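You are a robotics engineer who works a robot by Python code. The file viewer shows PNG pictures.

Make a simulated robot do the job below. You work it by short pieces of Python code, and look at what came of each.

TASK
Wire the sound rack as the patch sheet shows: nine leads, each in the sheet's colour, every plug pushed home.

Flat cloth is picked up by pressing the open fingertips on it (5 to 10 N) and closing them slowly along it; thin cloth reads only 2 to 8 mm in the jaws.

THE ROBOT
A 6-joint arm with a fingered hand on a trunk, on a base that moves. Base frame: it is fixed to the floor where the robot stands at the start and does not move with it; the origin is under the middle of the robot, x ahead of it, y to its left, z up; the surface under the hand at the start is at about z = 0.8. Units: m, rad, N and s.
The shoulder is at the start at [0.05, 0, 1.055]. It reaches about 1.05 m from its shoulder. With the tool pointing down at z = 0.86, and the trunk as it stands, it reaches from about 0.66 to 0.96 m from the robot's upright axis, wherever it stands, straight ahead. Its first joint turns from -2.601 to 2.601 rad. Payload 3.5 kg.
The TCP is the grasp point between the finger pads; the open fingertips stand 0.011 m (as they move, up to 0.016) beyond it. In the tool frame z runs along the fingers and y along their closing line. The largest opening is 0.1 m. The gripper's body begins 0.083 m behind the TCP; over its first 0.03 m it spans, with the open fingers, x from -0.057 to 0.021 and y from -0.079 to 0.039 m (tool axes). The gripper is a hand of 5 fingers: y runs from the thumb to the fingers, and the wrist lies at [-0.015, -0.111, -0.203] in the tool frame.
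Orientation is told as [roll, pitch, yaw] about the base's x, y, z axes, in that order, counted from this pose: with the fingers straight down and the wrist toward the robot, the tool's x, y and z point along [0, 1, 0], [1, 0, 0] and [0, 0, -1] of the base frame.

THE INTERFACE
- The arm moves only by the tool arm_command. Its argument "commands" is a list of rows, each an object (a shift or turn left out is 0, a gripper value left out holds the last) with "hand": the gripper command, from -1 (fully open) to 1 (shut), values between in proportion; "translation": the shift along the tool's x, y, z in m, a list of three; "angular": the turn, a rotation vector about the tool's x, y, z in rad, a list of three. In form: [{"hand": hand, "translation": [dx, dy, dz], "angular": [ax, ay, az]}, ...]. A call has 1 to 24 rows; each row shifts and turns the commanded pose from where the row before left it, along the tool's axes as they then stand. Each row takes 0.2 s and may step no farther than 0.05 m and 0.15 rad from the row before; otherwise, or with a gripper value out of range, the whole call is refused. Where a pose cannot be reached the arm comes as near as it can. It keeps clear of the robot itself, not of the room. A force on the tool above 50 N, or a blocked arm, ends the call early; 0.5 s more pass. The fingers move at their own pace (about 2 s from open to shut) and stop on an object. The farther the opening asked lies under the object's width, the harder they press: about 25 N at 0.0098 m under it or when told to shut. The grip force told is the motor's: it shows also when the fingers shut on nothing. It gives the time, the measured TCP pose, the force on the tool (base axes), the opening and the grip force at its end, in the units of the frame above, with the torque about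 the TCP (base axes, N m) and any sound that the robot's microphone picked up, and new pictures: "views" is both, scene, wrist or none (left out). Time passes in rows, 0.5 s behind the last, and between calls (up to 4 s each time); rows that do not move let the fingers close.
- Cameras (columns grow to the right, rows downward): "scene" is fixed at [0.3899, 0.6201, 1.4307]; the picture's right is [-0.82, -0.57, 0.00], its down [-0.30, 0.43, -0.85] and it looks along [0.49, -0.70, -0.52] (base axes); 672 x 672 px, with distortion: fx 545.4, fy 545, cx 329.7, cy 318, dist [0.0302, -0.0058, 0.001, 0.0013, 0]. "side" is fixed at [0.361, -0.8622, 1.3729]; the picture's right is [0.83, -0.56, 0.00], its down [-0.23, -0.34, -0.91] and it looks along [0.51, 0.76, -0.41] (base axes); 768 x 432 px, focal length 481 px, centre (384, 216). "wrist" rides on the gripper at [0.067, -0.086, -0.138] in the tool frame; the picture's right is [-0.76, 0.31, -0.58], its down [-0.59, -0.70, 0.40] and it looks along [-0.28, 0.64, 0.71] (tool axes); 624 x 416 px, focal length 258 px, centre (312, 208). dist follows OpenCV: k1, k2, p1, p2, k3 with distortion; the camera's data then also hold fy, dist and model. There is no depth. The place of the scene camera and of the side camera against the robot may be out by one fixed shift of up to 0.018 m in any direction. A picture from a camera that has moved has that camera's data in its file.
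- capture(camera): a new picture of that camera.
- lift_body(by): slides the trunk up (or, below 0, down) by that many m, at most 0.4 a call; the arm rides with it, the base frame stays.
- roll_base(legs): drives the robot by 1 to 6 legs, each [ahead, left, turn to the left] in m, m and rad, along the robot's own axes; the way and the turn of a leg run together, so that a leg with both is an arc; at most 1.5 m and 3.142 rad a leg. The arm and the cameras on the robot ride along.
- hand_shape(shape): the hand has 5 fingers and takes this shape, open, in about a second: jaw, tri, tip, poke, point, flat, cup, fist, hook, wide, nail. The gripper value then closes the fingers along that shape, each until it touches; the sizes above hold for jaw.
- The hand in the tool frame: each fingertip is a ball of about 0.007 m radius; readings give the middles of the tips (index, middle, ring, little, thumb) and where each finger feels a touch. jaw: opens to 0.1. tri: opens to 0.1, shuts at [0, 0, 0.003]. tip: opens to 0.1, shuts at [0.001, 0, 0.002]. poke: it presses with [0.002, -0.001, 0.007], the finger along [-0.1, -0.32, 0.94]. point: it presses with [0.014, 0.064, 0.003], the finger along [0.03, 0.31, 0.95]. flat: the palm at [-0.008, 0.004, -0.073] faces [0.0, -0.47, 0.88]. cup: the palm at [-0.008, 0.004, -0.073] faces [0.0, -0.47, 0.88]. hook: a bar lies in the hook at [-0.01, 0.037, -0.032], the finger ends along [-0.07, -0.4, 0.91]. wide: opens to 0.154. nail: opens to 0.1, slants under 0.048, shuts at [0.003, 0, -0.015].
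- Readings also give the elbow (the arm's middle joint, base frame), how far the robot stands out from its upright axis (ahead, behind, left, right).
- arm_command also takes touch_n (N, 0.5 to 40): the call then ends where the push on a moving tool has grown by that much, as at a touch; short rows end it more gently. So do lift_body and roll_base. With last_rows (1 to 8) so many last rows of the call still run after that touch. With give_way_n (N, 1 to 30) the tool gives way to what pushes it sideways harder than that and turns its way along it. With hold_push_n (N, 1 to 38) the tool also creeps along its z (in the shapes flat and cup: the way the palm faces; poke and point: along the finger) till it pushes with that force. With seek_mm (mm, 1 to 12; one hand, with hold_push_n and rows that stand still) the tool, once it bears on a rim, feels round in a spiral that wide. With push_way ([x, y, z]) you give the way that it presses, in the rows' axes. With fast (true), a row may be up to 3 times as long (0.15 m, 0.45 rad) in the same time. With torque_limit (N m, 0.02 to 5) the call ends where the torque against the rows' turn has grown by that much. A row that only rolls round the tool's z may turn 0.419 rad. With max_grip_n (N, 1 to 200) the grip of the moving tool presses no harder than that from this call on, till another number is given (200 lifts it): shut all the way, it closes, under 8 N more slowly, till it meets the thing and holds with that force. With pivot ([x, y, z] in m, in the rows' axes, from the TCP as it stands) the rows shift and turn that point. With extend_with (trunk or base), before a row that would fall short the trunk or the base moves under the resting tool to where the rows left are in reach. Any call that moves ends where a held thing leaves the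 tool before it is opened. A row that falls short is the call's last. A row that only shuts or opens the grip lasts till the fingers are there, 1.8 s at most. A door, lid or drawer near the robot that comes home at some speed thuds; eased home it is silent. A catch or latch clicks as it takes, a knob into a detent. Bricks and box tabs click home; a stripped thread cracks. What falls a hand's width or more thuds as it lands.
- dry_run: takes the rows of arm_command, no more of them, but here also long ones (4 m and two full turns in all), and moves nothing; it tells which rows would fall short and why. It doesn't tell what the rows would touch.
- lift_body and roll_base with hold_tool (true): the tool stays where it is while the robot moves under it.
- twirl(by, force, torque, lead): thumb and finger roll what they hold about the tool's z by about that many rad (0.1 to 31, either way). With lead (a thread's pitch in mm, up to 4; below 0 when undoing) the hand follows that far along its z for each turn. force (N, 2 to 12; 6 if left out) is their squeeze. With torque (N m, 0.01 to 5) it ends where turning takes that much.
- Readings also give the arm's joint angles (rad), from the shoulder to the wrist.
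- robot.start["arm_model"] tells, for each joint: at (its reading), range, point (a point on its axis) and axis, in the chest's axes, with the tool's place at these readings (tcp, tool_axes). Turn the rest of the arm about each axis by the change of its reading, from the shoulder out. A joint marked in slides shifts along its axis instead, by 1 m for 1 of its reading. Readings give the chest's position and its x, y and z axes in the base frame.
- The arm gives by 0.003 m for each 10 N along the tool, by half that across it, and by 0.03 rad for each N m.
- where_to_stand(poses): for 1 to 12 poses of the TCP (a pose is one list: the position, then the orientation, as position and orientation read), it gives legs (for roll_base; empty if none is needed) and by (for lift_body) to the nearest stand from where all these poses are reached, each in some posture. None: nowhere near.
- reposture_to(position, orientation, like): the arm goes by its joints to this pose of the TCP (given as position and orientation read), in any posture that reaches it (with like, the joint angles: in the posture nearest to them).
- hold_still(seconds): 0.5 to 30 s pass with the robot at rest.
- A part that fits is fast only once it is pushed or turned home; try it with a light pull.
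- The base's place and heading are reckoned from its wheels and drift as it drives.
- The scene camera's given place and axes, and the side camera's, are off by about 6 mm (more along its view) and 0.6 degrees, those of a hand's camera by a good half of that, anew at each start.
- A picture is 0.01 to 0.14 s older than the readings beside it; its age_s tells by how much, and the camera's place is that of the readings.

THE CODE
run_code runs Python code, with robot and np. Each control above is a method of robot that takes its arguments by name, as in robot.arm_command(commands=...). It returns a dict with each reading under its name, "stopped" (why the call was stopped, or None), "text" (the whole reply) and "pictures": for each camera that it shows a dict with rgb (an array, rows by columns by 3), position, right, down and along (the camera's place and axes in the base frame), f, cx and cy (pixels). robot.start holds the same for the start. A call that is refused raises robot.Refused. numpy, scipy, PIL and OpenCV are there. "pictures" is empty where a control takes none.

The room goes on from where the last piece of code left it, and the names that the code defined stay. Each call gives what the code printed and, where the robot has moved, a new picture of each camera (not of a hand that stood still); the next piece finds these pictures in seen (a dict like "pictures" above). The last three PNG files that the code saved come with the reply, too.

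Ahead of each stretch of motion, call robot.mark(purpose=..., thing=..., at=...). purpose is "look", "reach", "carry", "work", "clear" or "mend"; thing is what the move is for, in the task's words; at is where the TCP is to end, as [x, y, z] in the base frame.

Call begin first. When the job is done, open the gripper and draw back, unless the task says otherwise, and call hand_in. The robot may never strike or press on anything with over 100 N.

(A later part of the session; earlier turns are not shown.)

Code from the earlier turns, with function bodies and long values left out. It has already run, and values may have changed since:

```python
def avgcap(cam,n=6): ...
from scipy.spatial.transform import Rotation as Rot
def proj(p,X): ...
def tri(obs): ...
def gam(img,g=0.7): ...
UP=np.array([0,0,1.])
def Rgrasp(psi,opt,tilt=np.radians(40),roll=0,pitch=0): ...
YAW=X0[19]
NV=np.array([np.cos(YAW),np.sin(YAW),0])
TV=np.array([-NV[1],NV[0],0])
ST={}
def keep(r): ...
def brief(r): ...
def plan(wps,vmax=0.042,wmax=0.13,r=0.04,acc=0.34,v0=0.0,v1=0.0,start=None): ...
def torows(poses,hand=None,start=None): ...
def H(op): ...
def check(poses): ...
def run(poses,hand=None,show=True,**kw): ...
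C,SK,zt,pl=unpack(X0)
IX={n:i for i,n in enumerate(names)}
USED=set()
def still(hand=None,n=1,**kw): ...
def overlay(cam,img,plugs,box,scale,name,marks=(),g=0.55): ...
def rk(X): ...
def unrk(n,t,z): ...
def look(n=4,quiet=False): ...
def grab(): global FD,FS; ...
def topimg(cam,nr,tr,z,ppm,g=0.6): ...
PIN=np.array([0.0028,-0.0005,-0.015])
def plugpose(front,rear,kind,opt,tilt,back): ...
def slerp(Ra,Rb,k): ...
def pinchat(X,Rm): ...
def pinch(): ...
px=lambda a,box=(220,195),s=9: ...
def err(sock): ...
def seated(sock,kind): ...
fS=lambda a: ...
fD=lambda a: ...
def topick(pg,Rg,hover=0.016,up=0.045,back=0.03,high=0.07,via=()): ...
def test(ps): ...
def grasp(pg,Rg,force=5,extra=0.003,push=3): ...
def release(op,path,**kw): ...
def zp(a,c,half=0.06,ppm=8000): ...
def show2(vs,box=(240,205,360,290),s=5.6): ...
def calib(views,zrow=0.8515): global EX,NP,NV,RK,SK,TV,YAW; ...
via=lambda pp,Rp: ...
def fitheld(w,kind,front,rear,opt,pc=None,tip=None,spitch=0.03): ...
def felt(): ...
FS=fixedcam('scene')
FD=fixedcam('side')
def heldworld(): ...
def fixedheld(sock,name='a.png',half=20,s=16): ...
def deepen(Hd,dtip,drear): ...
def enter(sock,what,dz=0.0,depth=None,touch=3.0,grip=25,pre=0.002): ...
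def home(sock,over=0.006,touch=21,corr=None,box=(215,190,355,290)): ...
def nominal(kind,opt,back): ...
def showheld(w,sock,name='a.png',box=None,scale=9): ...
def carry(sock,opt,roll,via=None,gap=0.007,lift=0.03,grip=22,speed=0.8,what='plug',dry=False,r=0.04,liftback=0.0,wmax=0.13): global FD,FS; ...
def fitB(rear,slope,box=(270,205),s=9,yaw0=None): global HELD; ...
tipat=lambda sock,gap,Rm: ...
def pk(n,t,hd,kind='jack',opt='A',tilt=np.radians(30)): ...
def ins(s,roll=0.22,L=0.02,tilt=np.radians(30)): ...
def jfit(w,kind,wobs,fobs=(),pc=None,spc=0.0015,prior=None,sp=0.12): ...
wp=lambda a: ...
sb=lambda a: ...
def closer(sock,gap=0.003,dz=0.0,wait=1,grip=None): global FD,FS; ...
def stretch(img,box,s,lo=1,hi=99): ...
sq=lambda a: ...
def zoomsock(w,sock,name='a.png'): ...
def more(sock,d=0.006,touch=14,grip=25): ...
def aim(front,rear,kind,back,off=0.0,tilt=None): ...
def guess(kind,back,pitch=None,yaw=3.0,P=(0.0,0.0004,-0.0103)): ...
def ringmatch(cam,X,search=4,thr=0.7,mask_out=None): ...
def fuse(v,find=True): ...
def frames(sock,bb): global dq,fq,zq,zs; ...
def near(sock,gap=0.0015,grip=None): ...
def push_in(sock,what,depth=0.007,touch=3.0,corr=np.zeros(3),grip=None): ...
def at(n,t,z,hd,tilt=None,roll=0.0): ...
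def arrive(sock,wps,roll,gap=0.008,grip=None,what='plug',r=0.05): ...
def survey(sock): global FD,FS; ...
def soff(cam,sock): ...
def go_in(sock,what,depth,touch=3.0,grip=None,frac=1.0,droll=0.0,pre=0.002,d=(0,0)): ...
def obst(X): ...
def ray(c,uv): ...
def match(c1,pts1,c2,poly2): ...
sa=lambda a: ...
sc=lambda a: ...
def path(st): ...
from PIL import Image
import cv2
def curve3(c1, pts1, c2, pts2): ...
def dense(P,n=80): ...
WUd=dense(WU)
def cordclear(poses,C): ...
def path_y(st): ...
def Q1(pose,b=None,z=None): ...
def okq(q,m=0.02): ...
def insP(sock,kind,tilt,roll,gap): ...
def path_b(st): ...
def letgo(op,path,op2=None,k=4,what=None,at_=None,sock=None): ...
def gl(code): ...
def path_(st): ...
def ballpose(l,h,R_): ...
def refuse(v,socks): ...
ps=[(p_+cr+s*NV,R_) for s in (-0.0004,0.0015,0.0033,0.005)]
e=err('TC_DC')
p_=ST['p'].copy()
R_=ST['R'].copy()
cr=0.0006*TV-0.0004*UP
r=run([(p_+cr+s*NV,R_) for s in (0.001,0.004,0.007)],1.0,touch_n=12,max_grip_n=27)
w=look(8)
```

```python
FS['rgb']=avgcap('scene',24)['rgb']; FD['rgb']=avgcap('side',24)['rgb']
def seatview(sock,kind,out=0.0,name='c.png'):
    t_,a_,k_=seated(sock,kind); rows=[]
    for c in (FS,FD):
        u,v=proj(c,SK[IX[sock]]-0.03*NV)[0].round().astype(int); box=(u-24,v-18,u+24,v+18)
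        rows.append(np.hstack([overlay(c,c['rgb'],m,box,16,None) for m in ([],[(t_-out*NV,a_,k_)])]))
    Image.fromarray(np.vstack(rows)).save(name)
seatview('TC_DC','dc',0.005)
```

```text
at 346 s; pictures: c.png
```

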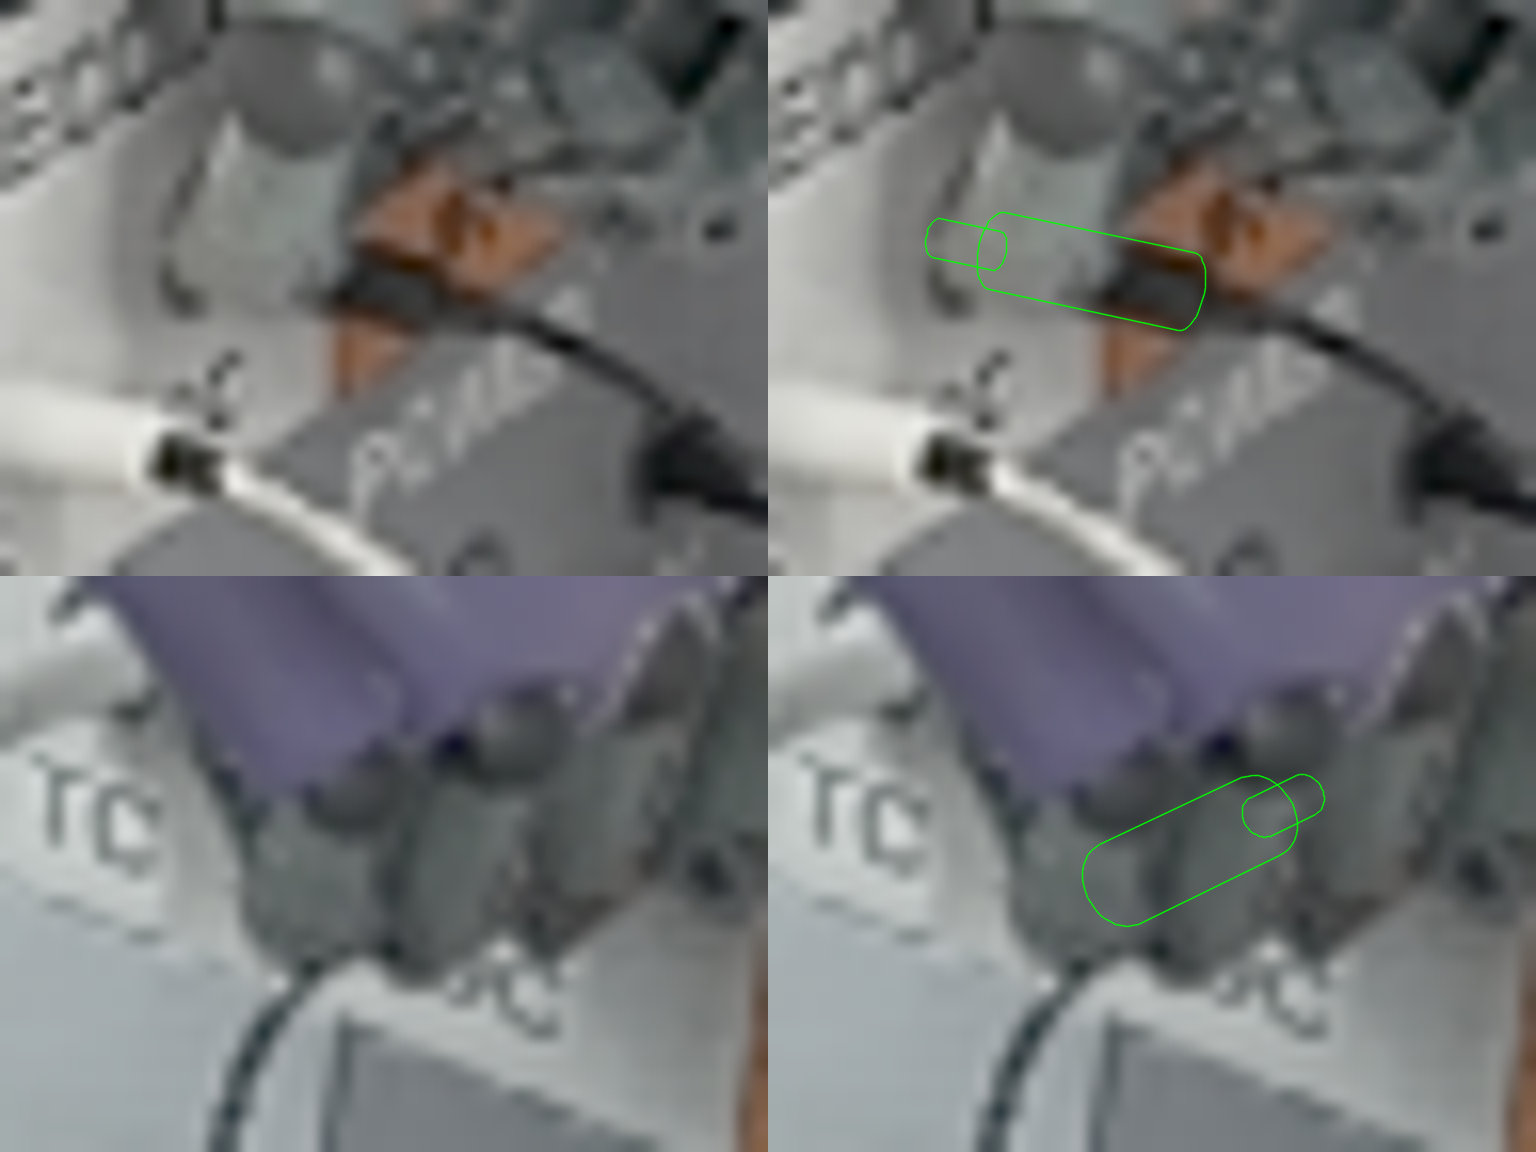

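```python
p_=ST['p'].copy(); R_=ST['R'].copy()
Pp=SK[IX['TC_DC']]-(0.005+0.023)*NV          # where the pinch shall be
Pt=np.array([0.003,-0.0005,-0.0148]); pn=Pp-R_@Pt
print(((pn-p_)*1000).round(1)); SKIP='TC_DC'; check([(pn,R_),(pn+0.012*NV,R_)])
robot.mark(purpose="mend",thing="second black lead's other plug",at=[float(x) for x in pn])
rows=torows([(p_-0.0048*NV,R_)])+[{'hand':H(0.019)}]+torows([((p_+pn)/2,R_),(pn,R_)],start=(p_,R_))
r=keep(robot.arm_command(commands=rows)); brief(r)
w=look(12); t_,a_,k_=seated('TC_DC','dc'); overlay(w['cam'],w['rgb'],[(t_-0.005*NV,a_,k_)],(245,200,375,290),8,'a.png')
FS['rgb']=avgcap('scene',16)['rgb']; FD['rgb']=avgcap('side',4)['rgb']; seatview('TC_DC','dc',0.005); print(rk(pinch())-rk(SK[IX['TC_DC']]))
```

```text
[-13.2  -1.7  -5.4]
2 rows; clear {'rack': (0.012, 'idxdip'), 'sheet': (0.029, 'thumbbase'), 'table': (0.132, 'idxdip'), 'plugs': (0.01, 'thumbip')} slide 0.272..0.283 q5 -1.17..-1.17 |q4| 0.46 |q6| 1.70 dq 0.01
time: 347.8 | position: [1.0756, -0.2753, 0.9226] | orientation: [0.386, 0.183, -1.423] | contact_force: [0.6, 0.4, -0.2] | wrist_torque: [-0.04, 0.02, 0.01] | opening: 0.0199 | finger_force: 0.1 | fingertips: [[0.0021, 0.0174, -0.0133], [-0.0093, -0.0126, -0.0327], [-0.0231, -0.0156, -0.0415], [-0.0328, -0.0156, -0.0512], [0.0019, -0.0182, -0.0148]] | joint angles: [-0.014, 1.529, 0.0, 0.269, -0.464, -1.162, 1.698] | joints allow a turn about the tool's z of: [0.524, -2.793]
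look: socks [] d [-0.4  0.1  0.3 -0.9  1.2  0.1] res []
[-0.0269  0.0005 -0.0019]
at 348 s; pictures: scene, wrist, side, a.png, c.png
```

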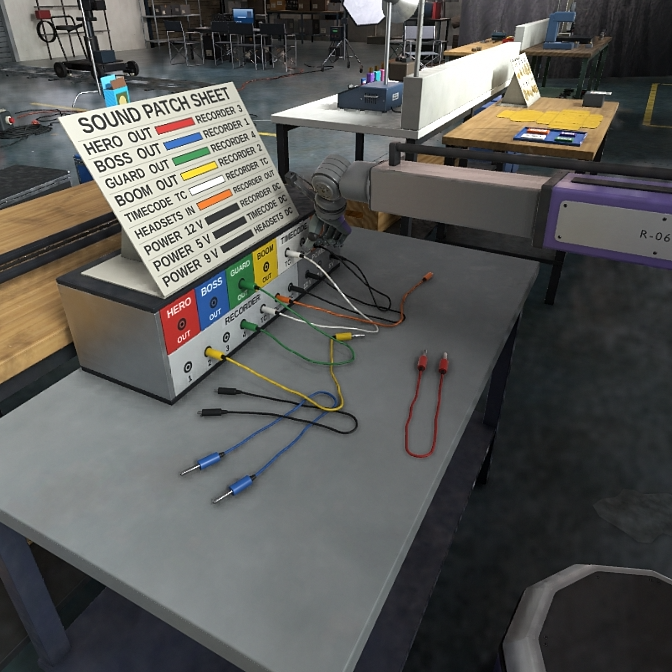

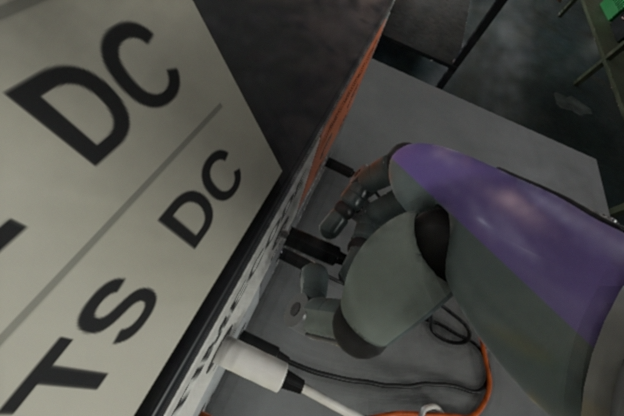

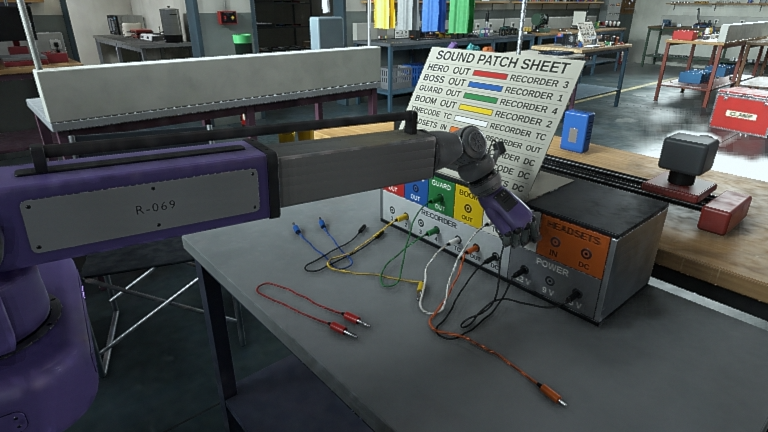

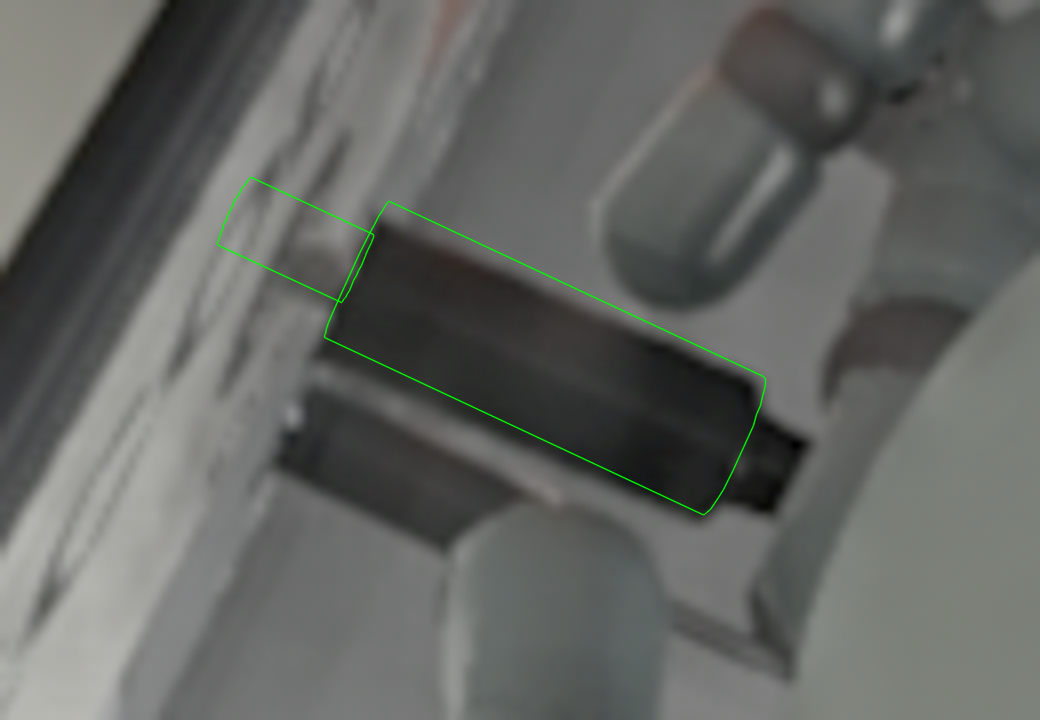

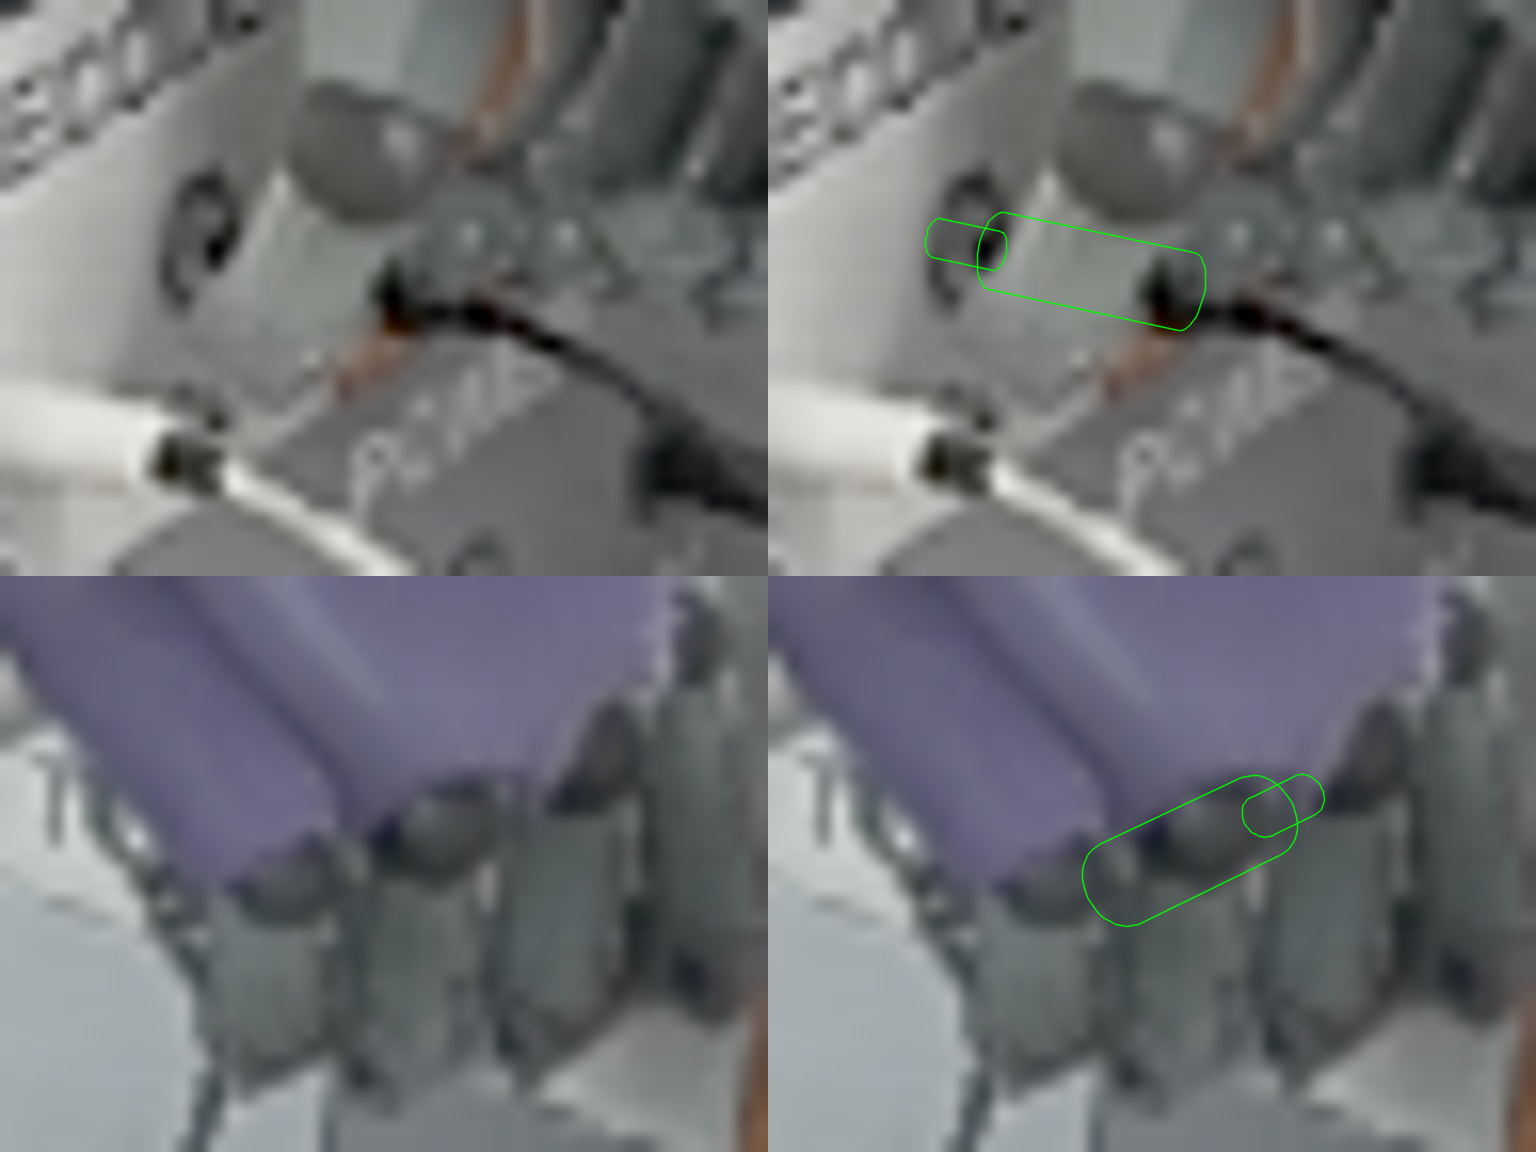

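```python
r=still(1.0,2,max_grip_n=25); print(felt())
p_=ST['p'].copy(); R_=ST['R'].copy(); F_=np.array(ST['contact_force']); cr=np.clip((F_-(F_@NV)*NV)*0.0002,-0.0015,0.0015); print(cr)
robot.mark(purpose="work",thing="second black lead's other plug",at=[float(x) for x in p_+0.005*NV])
r=run([(p_+cr+s*NV,R_) for s in (0.002,0.006,0.010,0.0135)],1.0,touch_n=25)
if 'snap' in r['text']: USED.add('TC_DC')
w=look(8); print(felt(),USED); overlay(w['cam'],w['rgb'],[seated('TC_DC','dc')],(245,200,375,290),8,'a.png');
```

```text
time: 349.2 | position: [1.0754, -0.2755, 0.9231] | orientation: [0.386, 0.183, -1.423] | contact_force: [0.1, -0.8, 1.3] | mean force: [-0.13, 0.03, 0.12] | wrist_torque: [0.02, 0.01, -0.04] | opening: 0.0049 | finger_force: 24.3 | fingertips: [[0.003, 0.0086, -0.016], [-0.0079, -0.0151, -0.0385], [-0.0232, -0.018, -0.0474], [-0.031, -0.0176, -0.0559], [0.0028, -0.0122, -0.0145]] | touch: [[0.0038, 0.0049, -0.0148], -, -, -, [0.0036, -0.0063, -0.0161]] | joint angles: [-0.014, 1.531, 0.0, 0.269, -0.464, -1.164, 1.698] | joints allow a turn about the tool's z of: [0.524, -2.793]
[ 0.0037 -0.0007 -0.0155]
[ 0.     -0.0002  0.0003]
time: 350.5 | position: [1.0817, -0.2764, 0.9249] | orientation: [0.39, 0.183, -1.422] | contact_force: [-22.7, -3.0, 0.9] | wrist_torque: [0.06, -0.33, -0.14] | opening: 0.0043 | finger_force: 24.6 | fingertips: [[0.0049, 0.009, -0.0157], [-0.0079, -0.0157, -0.0498], [-0.0231, -0.0187, -0.0549], [-0.0319, -0.0172, -0.062], [-0.0022, -0.01, -0.0159]] | touch: [[0.003, 0.0061, -0.0157], -, -, -, [-0.0005, -0.0053, -0.0159]] | joint angles: [-0.012, 1.529, 0.0, 0.278, -0.464, -1.162, 1.7] | joints allow a turn about the tool's z of: [0.524, -2.793]
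   off target mm [-7.1 -2.4  1.5] rad [ 0.001 -0.004  0.   ]
look: socks [] d [-0.4  0.3  0.2  0.1  1.6 -0.4] res []
[ 0.0013  0.0004 -0.0158] {'R2', 'R_OUT', 'R4', 'GUARD', 'R_DC', 'P5', 'R_TC', 'TC_TC', 'P12'}
at 350 s; pictures: scene, wrist, side, a.png
```

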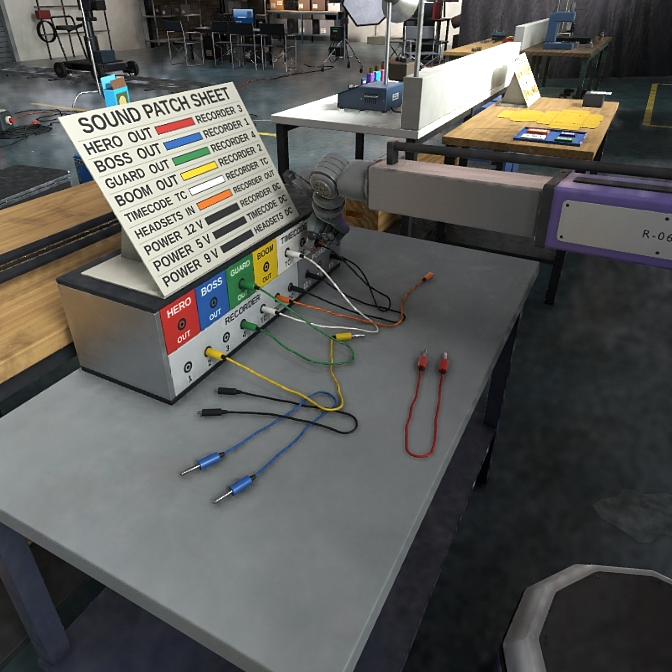

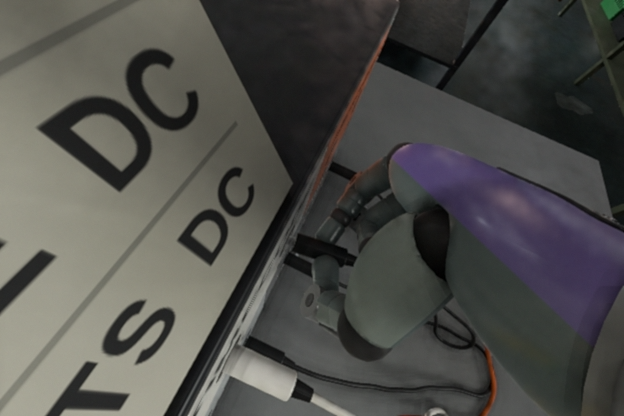

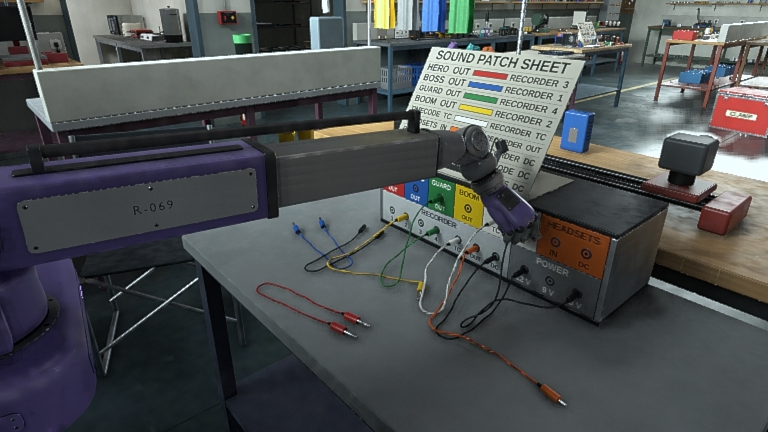

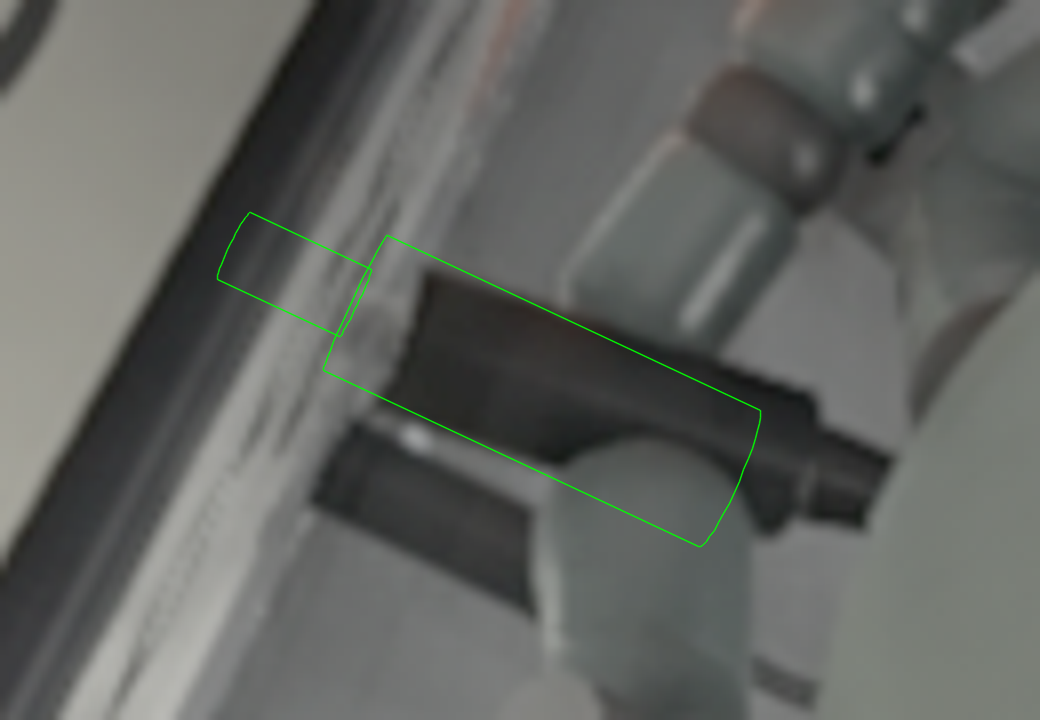

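```python
p_=ST['p'].copy(); R_=ST['R'].copy(); Pp=p_+R_@PIN
def yawed(dl,ang,dn=0.0):
    Rq=Rot.from_rotvec(UP*np.radians(ang)).as_matrix()@R_; return Pp+dl*TV+dn*NV-Rq@PIN,Rq
ps=[yawed(0.0015,-1.5),yawed(0.003,-3),yawed(0.004,-4)]; check(ps+[yawed(0.004,-4,0.005)])
r=run(ps,1.0)
if 'snap' in r['text']: USED.add('TC_DC')
w=look(8); print(felt(),USED); overlay(w['cam'],w['rgb'],[seated('TC_DC','dc')],(245,200,375,290),8,'a.png');
```

```text
4 rows; clear {'rack': (0.009, 'thumbip'), 'sheet': (0.027, 'thumbbase'), 'table': (0.132, 'idxdip'), 'plugs': (0.007, 'thumbip')} slide 0.279..0.287 q5 -1.20..-1.18 |q4| 0.49 |q6| 1.78 dq 0.03
time: 351.5 | position: [1.082, -0.2738, 0.9234] | orientation: [0.388, 0.187, -1.493] | contact_force: [-15.5, -5.5, 0.7] | wrist_torque: [0.07, -0.21, -0.1] | opening: 0.0051 | finger_force: 24.8 | fingertips: [[0.0037, 0.0097, -0.0145], [-0.0079, -0.0157, -0.0498], [-0.0231, -0.0187, -0.0549], [-0.0319, -0.0172, -0.062], [-0.0017, -0.0098, -0.0175]] | touch: [[0.0036, 0.0065, -0.0151], -, -, -, [-0.0009, -0.0057, -0.0165]] | joint angles: [-0.024, 1.531, 0.0, 0.283, -0.487, -1.201, 1.778] | joints allow a turn about the tool's z of: [0.349, -1.222]
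   off target mm [ 1.  -1.5 -1.7] rad [ 0.004  0.001 -0.   ]
look: socks [] d [ 0.4  0.6 -0.  -0.8  0.  -0.9] res []
[ 0.0014  0.0004 -0.0158] {'R2', 'R_OUT', 'R4', 'GUARD', 'R_DC', 'P5', 'R_TC', 'TC_TC', 'P12'}
at 352 s; pictures: scene, wrist, side, a.png
```

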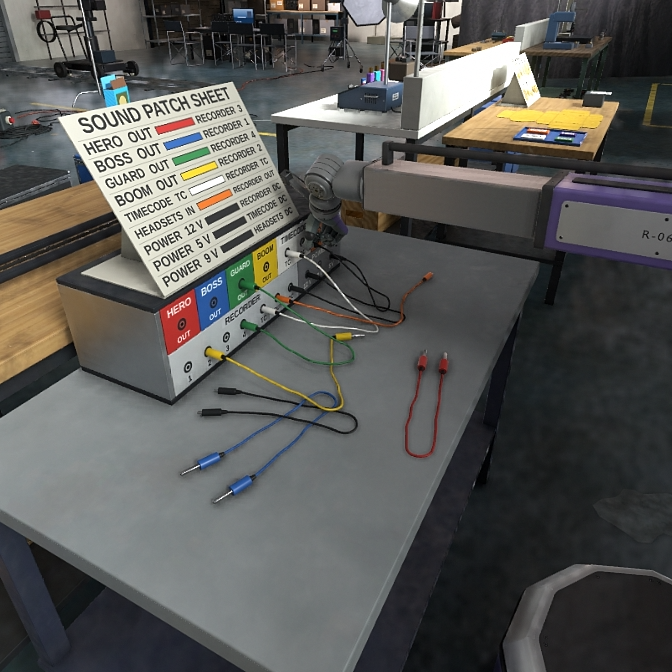

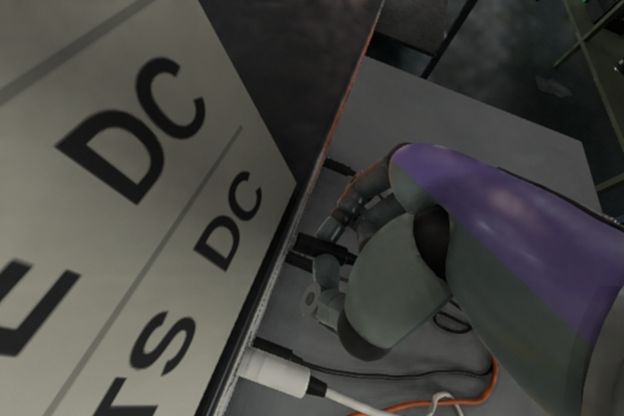

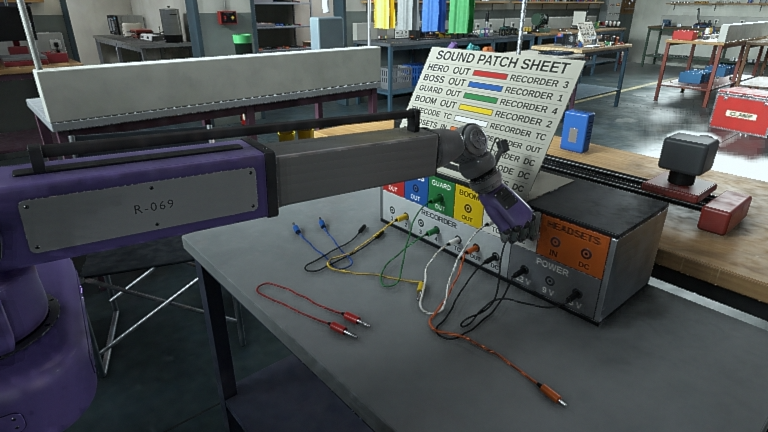

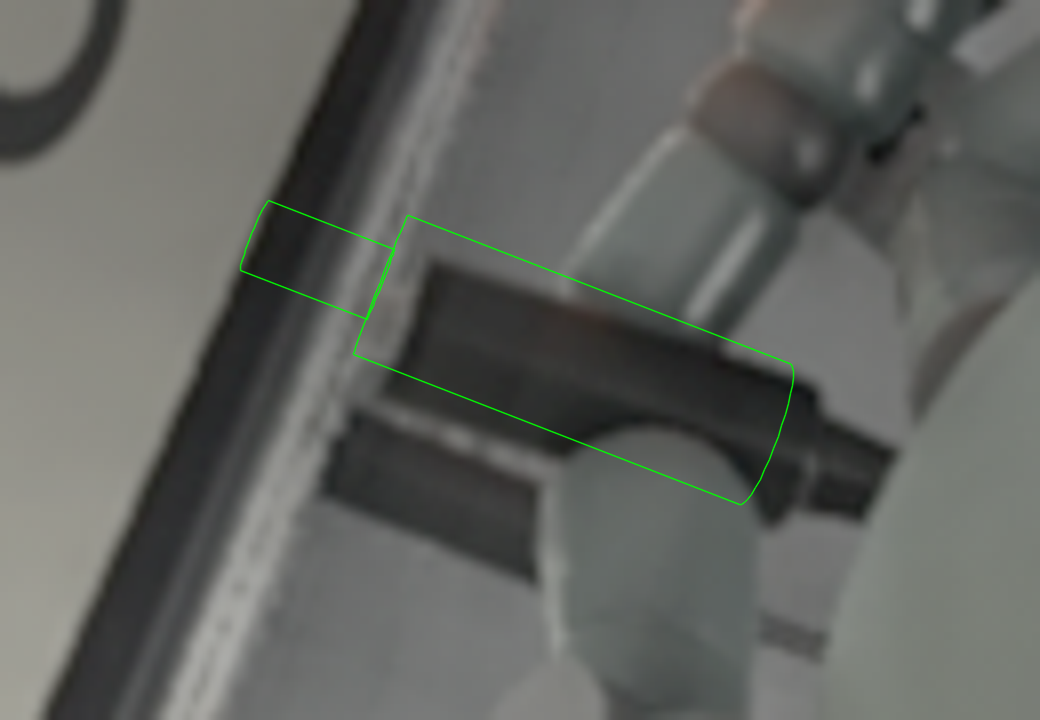

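```python
p_=ST['p'].copy(); R_=ST['R'].copy()
r=run([(p_+0.0004*TV+s*NV,R_) for s in (0.0025,0.005)],1.0,touch_n=10)
if 'snap' in r['text']: USED.add('TC_DC')
w=look(8); print(felt(),USED); overlay(w['cam'],w['rgb'],[seated('TC_DC','dc')],(245,200,375,290),8,'a.png');
```

```text
time: 352.9 | position: [1.0834, -0.2723, 0.9234] | orientation: [0.388, 0.18, -1.496] | contact_force: [-9.6, -1.4, 0.3] | wrist_torque: [0.02, -0.13, -0.08] | opening: 0.0052 | finger_force: 24.8 | fingertips: [[0.0037, 0.0097, -0.0145], [-0.0079, -0.0157, -0.0498], [-0.0231, -0.0187, -0.0549], [-0.0319, -0.0172, -0.062], [0.0, -0.0101, -0.0168]] | touch: [[0.0045, 0.0065, -0.0156], -, -, -, [-0.0005, -0.006, -0.0171]] | joint angles: [-0.026, 1.531, 0.0, 0.283, -0.492, -1.204, 1.782] | joints allow a turn about the tool's z of: [0.349, -1.222] | heard: snap | stopped in row 2: the force on the tool changed by as much as was asked; the commanded pose now lies on the row's line, as far along as the tool got
   off target mm [-3.9 -0.1  0. ] rad [-0.006 -0.001 -0.002]
look: socks [] d [-0.2  0.4  0.8  0.9  0.7  0.1] res []
[ 0.002   0.0002 -0.0163] {'R2', 'R_OUT', 'TC_DC', 'R4', 'GUARD', 'R_DC', 'P5', 'R_TC', 'TC_TC', 'P12'}
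at 353 s; pictures: scene, wrist, side, a.png
```

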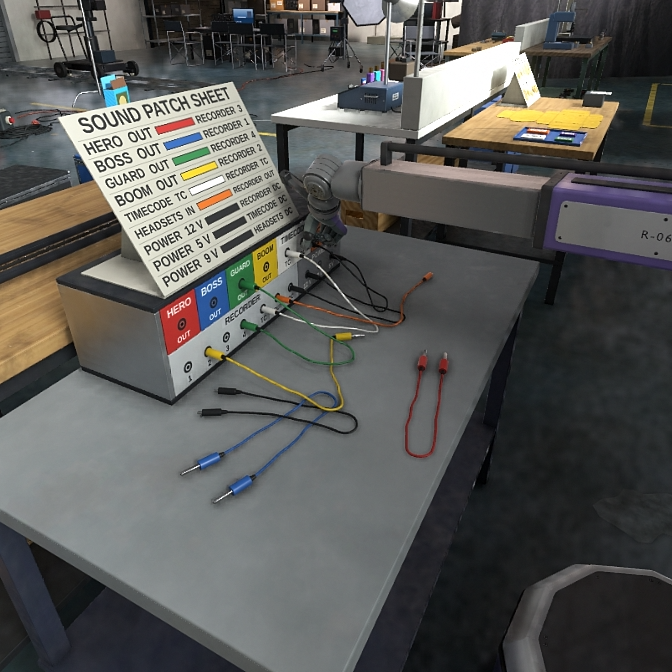

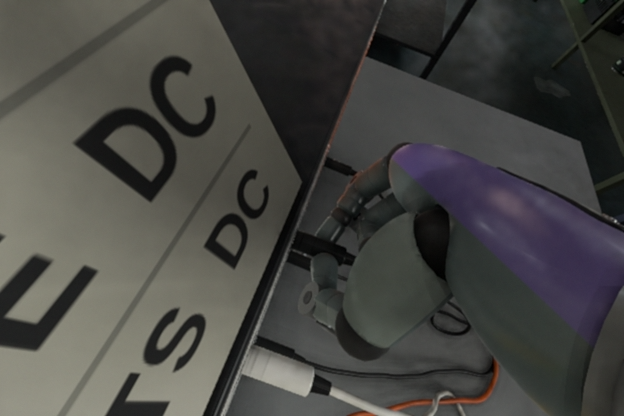

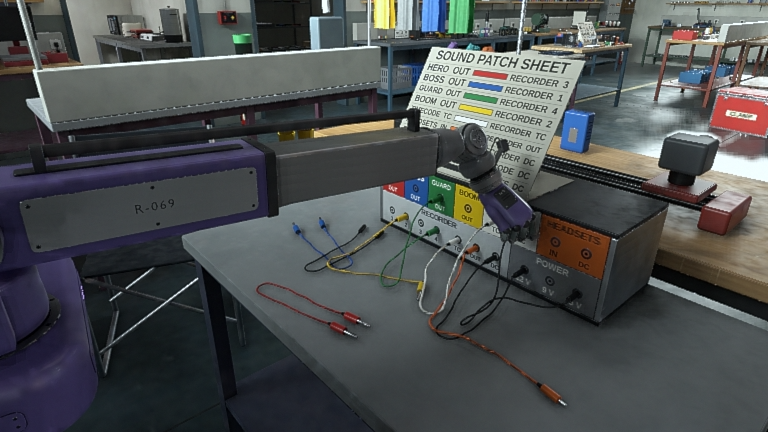

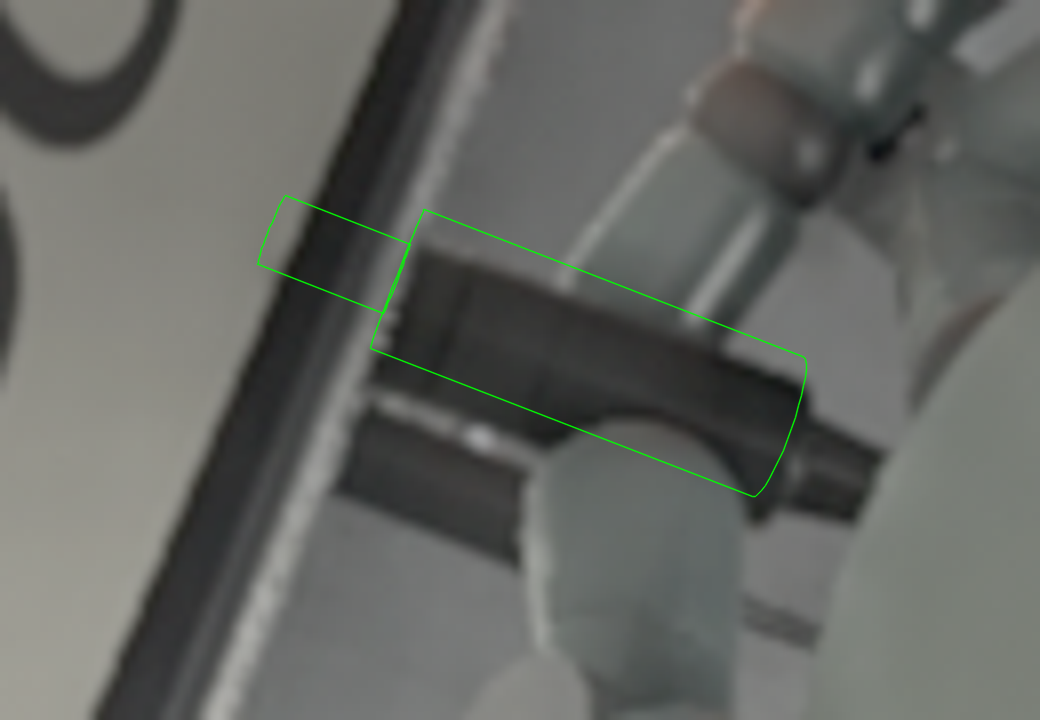

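```python
grab(); FS['rgb']=avgcap('scene',12)['rgb']; FD['rgb']=avgcap('side',12)['rgb']
bs=(225,270,405,420); bd=(320,190,500,340)
a_=cv2.resize(gam(FS['rgb'][bs[1]:bs[3],bs[0]:bs[2]],0.75),None,fx=6,fy=6,interpolation=cv2.INTER_CUBIC); b_=cv2.resize(gam(FD['rgb'][bd[1]:bd[3],bd[0]:bd[2]],0.75),None,fx=6,fy=6,interpolation=cv2.INTER_CUBIC)
Image.fromarray(a_).save('a.png'); Image.fromarray(b_).save('b.png')
```

```text
at 353 s; pictures: a.png, b.png
```

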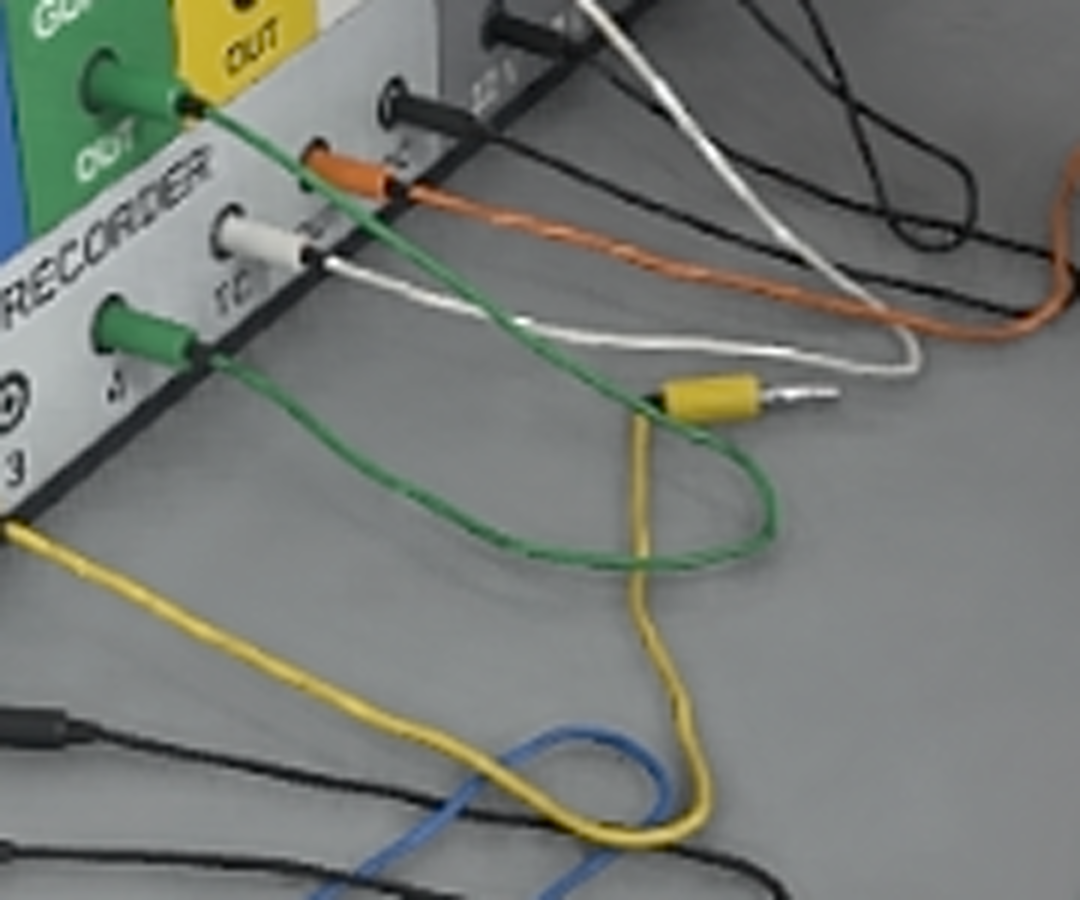

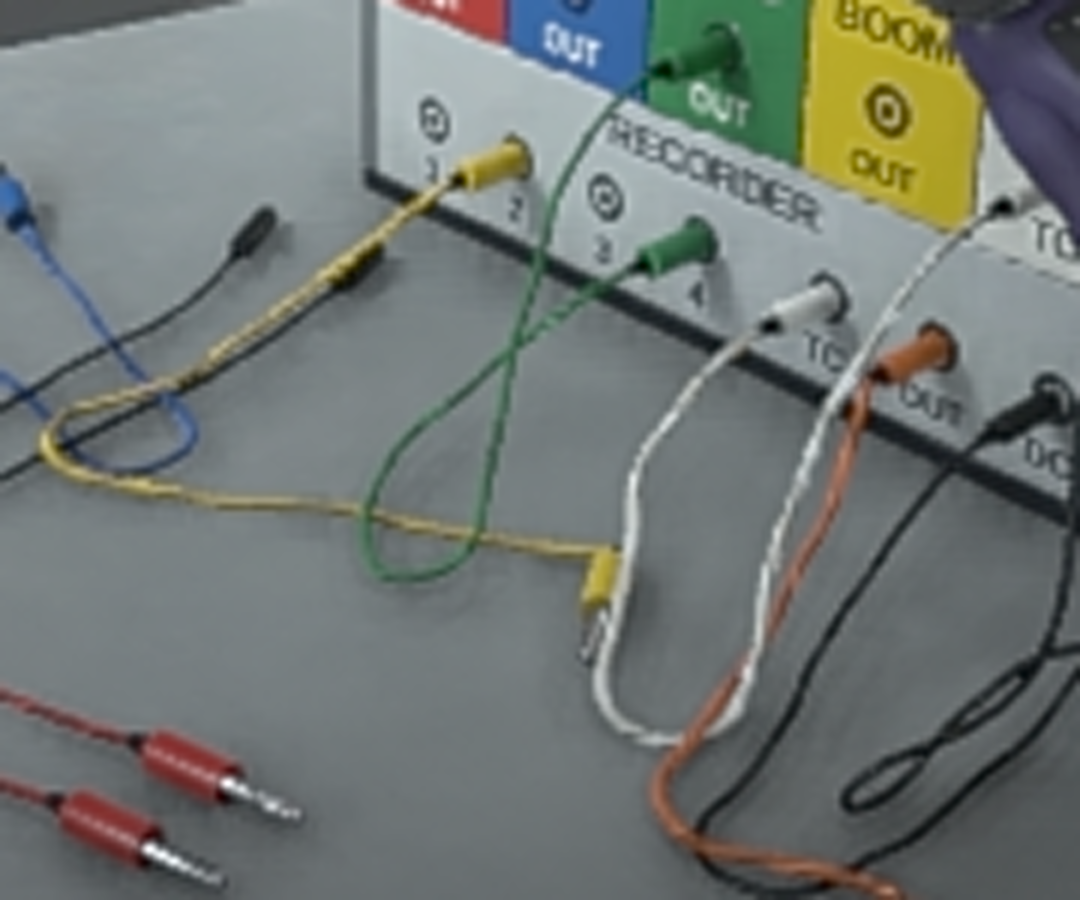

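```python
S6=lambda L:np.array(L)/6+bs[:2]; D6=lambda L:np.array(L)/6+bd[:2]
GU=curve3(FS,S6([(200,105),(300,172),(400,245),(500,315),(600,385),(700,437),(755,470),(772,520)]),FD,D6([(660,72),(600,120),(555,190),(530,300),(505,400),(490,500),(470,555),(420,578),(385,575)]))
GL=curve3(FS,S6([(210,352),(290,405),(370,470),(500,540),(640,565),(740,548)]),FD,D6([(640,265),(560,315),(480,380),(410,435),(372,500),(368,550),(385,575),(420,578)]))
WL=curve3(FS,S6([(320,258),(420,295),(520,325),(650,342),(780,352),(880,372),(915,365)]),FD,D6([(770,325),(700,380),(640,460),(630,560),(612,640),(598,690),(620,730),(670,740)]))
YL=curve3(FS,S6([(0,522),(200,632),(380,722),(490,770),(580,828),(650,838),(702,800),(680,700),(640,600),(640,420)]),FD,D6([(460,180),(330,275),(200,370),(120,398),(60,420),(48,450),(90,475),(220,498),(360,512),(500,540),(605,552)]))
for nm,c3 in (('GU',GU),('GL',GL),('WL',WL),('YL',YL)): print(nm,np.array([rk(x) for x in c3]).round(3).tolist())
print(rk(tri([(FS,S6([(835,392)])[0]),(FD,D6([(586,660)])[0])])), rk(tri([(FS,S6([(668,400)])[0]),(FD,D6([(606,555)])[0])])))
```

```text
GU [[-0.038, -0.174, 0.94], [-0.074, -0.175, 0.924], [-0.105, -0.183, 0.902], [-0.131, -0.199, 0.875], [-0.159, -0.216, 0.847], [-0.186, -0.235, 0.823], [-0.204, -0.239, 0.814], [-0.218, -0.224, 0.807]]
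GL [[-0.04, -0.166, 0.852], [-0.073, -0.163, 0.843], [-0.105, -0.16, 0.83], [-0.152, -0.161, 0.816], [-0.192, -0.181, 0.808], [-0.214, -0.209, 0.804]]
WL [[-0.038, -0.236, 0.851], [-0.075, -0.24, 0.845], [-0.109, -0.25, 0.837], [-0.147, -0.274, 0.828], [-0.183, -0.302, 0.819], [-0.212, -0.322, 0.808], [-0.219, -0.338, 0.804]]
YL [[-0.038, -0.056, 0.851], [-0.108, -0.059, 0.832], [-0.168, -0.063, 0.818], [-0.206, -0.063, 0.814], [-0.239, -0.056, 0.811], [-0.252, -0.074, 0.799], [-0.265, -0.083, 0.812], [-0.252, -0.094, 0.836], [-0.197, -0.171, 0.802], [-0.151, -0.258, 0.807]]
[-0.2024 -0.3062  0.806 ] [-0.156  -0.2684  0.8109]
at 353 s; pictures: none, as the robot has not moved
```

```python
Rpt=Rgrasp(YAW+np.radians(88),'A',0.0,roll=0.45); TP=np.array([0.0138,0.0618,-0.0036])
def ptp(n,t,z,R_=None): R_=Rpt if R_ is None else R_; return unrk(n,t,z)-R_@TP,R_
for q_ in (ptp(-0.128,-0.24,0.809),ptp(-0.3,-0.25,0.809),ptp(-0.14,-0.25,0.93)):
    print(Q1(q_), robot.dry_run(commands=torows([q_]))['text'][:100].split('\n')[0])
SKIP='TC_DC'
def path_(st):
    p0_,R_=st
    return plan([(p0_+0.024*UP-0.024*NV-0.002*TV,R_,0.5),at(-0.13,-0.37,0.975,25,14,0.25),ptp(-0.15,-0.25,0.92)],start=st,r=0.05,wmax=0.147,vmax=0.047)
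ps=path_((ST['p'],ST['R'])); print(cordclear(ps,WUd),cordclear(ps,dense(GU)))
r=letgo(0.021,path_,what="yellow lead's cord",at_=ptp(-0.128,-0.24,0.809)[0],sock="second black lead's other plug"); SKIP=None
r=keep(robot.hand_shape(shape='point')); brief(r)
```

```text
[-0.09  1.43  0.    0.19  0.   -1.24 -0.  ] every row is in reach
[-0.06  1.39  0.    0.02  0.01 -1.19 -0.04] every row is in reach
[-0.07  1.62  0.    0.17  0.   -1.42 -0.02] every row is in reach
(np.float64(0.02), 'thumbip', 0) (np.float64(0.0957), 'idxpip', 15)
16 rows; clear {'rack': (0.019, 'thumbip'), 'sheet': (0.038, 'thumbk'), 'table': (0.14, 'idxdip'), 'plugs': (0.012, 'thumbip')} slide 0.161..0.274 q5 -1.41..-1.20 |q4| 0.49 |q6| 1.78 dq 0.17
time: 358.2 | position: [0.8765, -0.1602, 0.9418] | orientation: [-0.006, 0.451, 0.087] | contact_force: [0.4, 0.2, -0.5] | wrist_torque: [0.02, 0.0, 0.0] | opening: 0.0212 | finger_force: 0.1 | fingertips: [[0.0034, 0.0182, -0.0146], [-0.0089, -0.0125, -0.0323], [-0.0238, -0.0172, -0.0411], [-0.0324, -0.0159, -0.0491], [0.0028, -0.0175, -0.0145]] | joint angles: [-0.075, 1.602, 0.0, 0.161, 0.0, -1.405, -0.021] | joints allow a turn about the tool's z of: [1.571, -0.873]
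   off target mm [ 0.1  0.6 -1.8]
time: 359.8 | position: [0.8767, -0.1602, 0.9418] | orientation: [-0.004, 0.453, 0.093] | contact_force: [0.4, 0.3, 0.3] | wrist_torque: [-0.02, -0.01, 0.0] | opening: 0.0 | finger_force: 0.1 | fingertips: [[0.0138, 0.066, -0.0061], [-0.0102, -0.0168, -0.0379], [-0.0223, -0.021, -0.0448], [-0.0352, -0.0168, -0.045], [0.0188, 0.0321, -0.0268]] | joint angles: [-0.075, 1.602, 0.0, 0.162, 0.002, -1.407, -0.028]
at 360 s; pictures: scene, wrist, side
```

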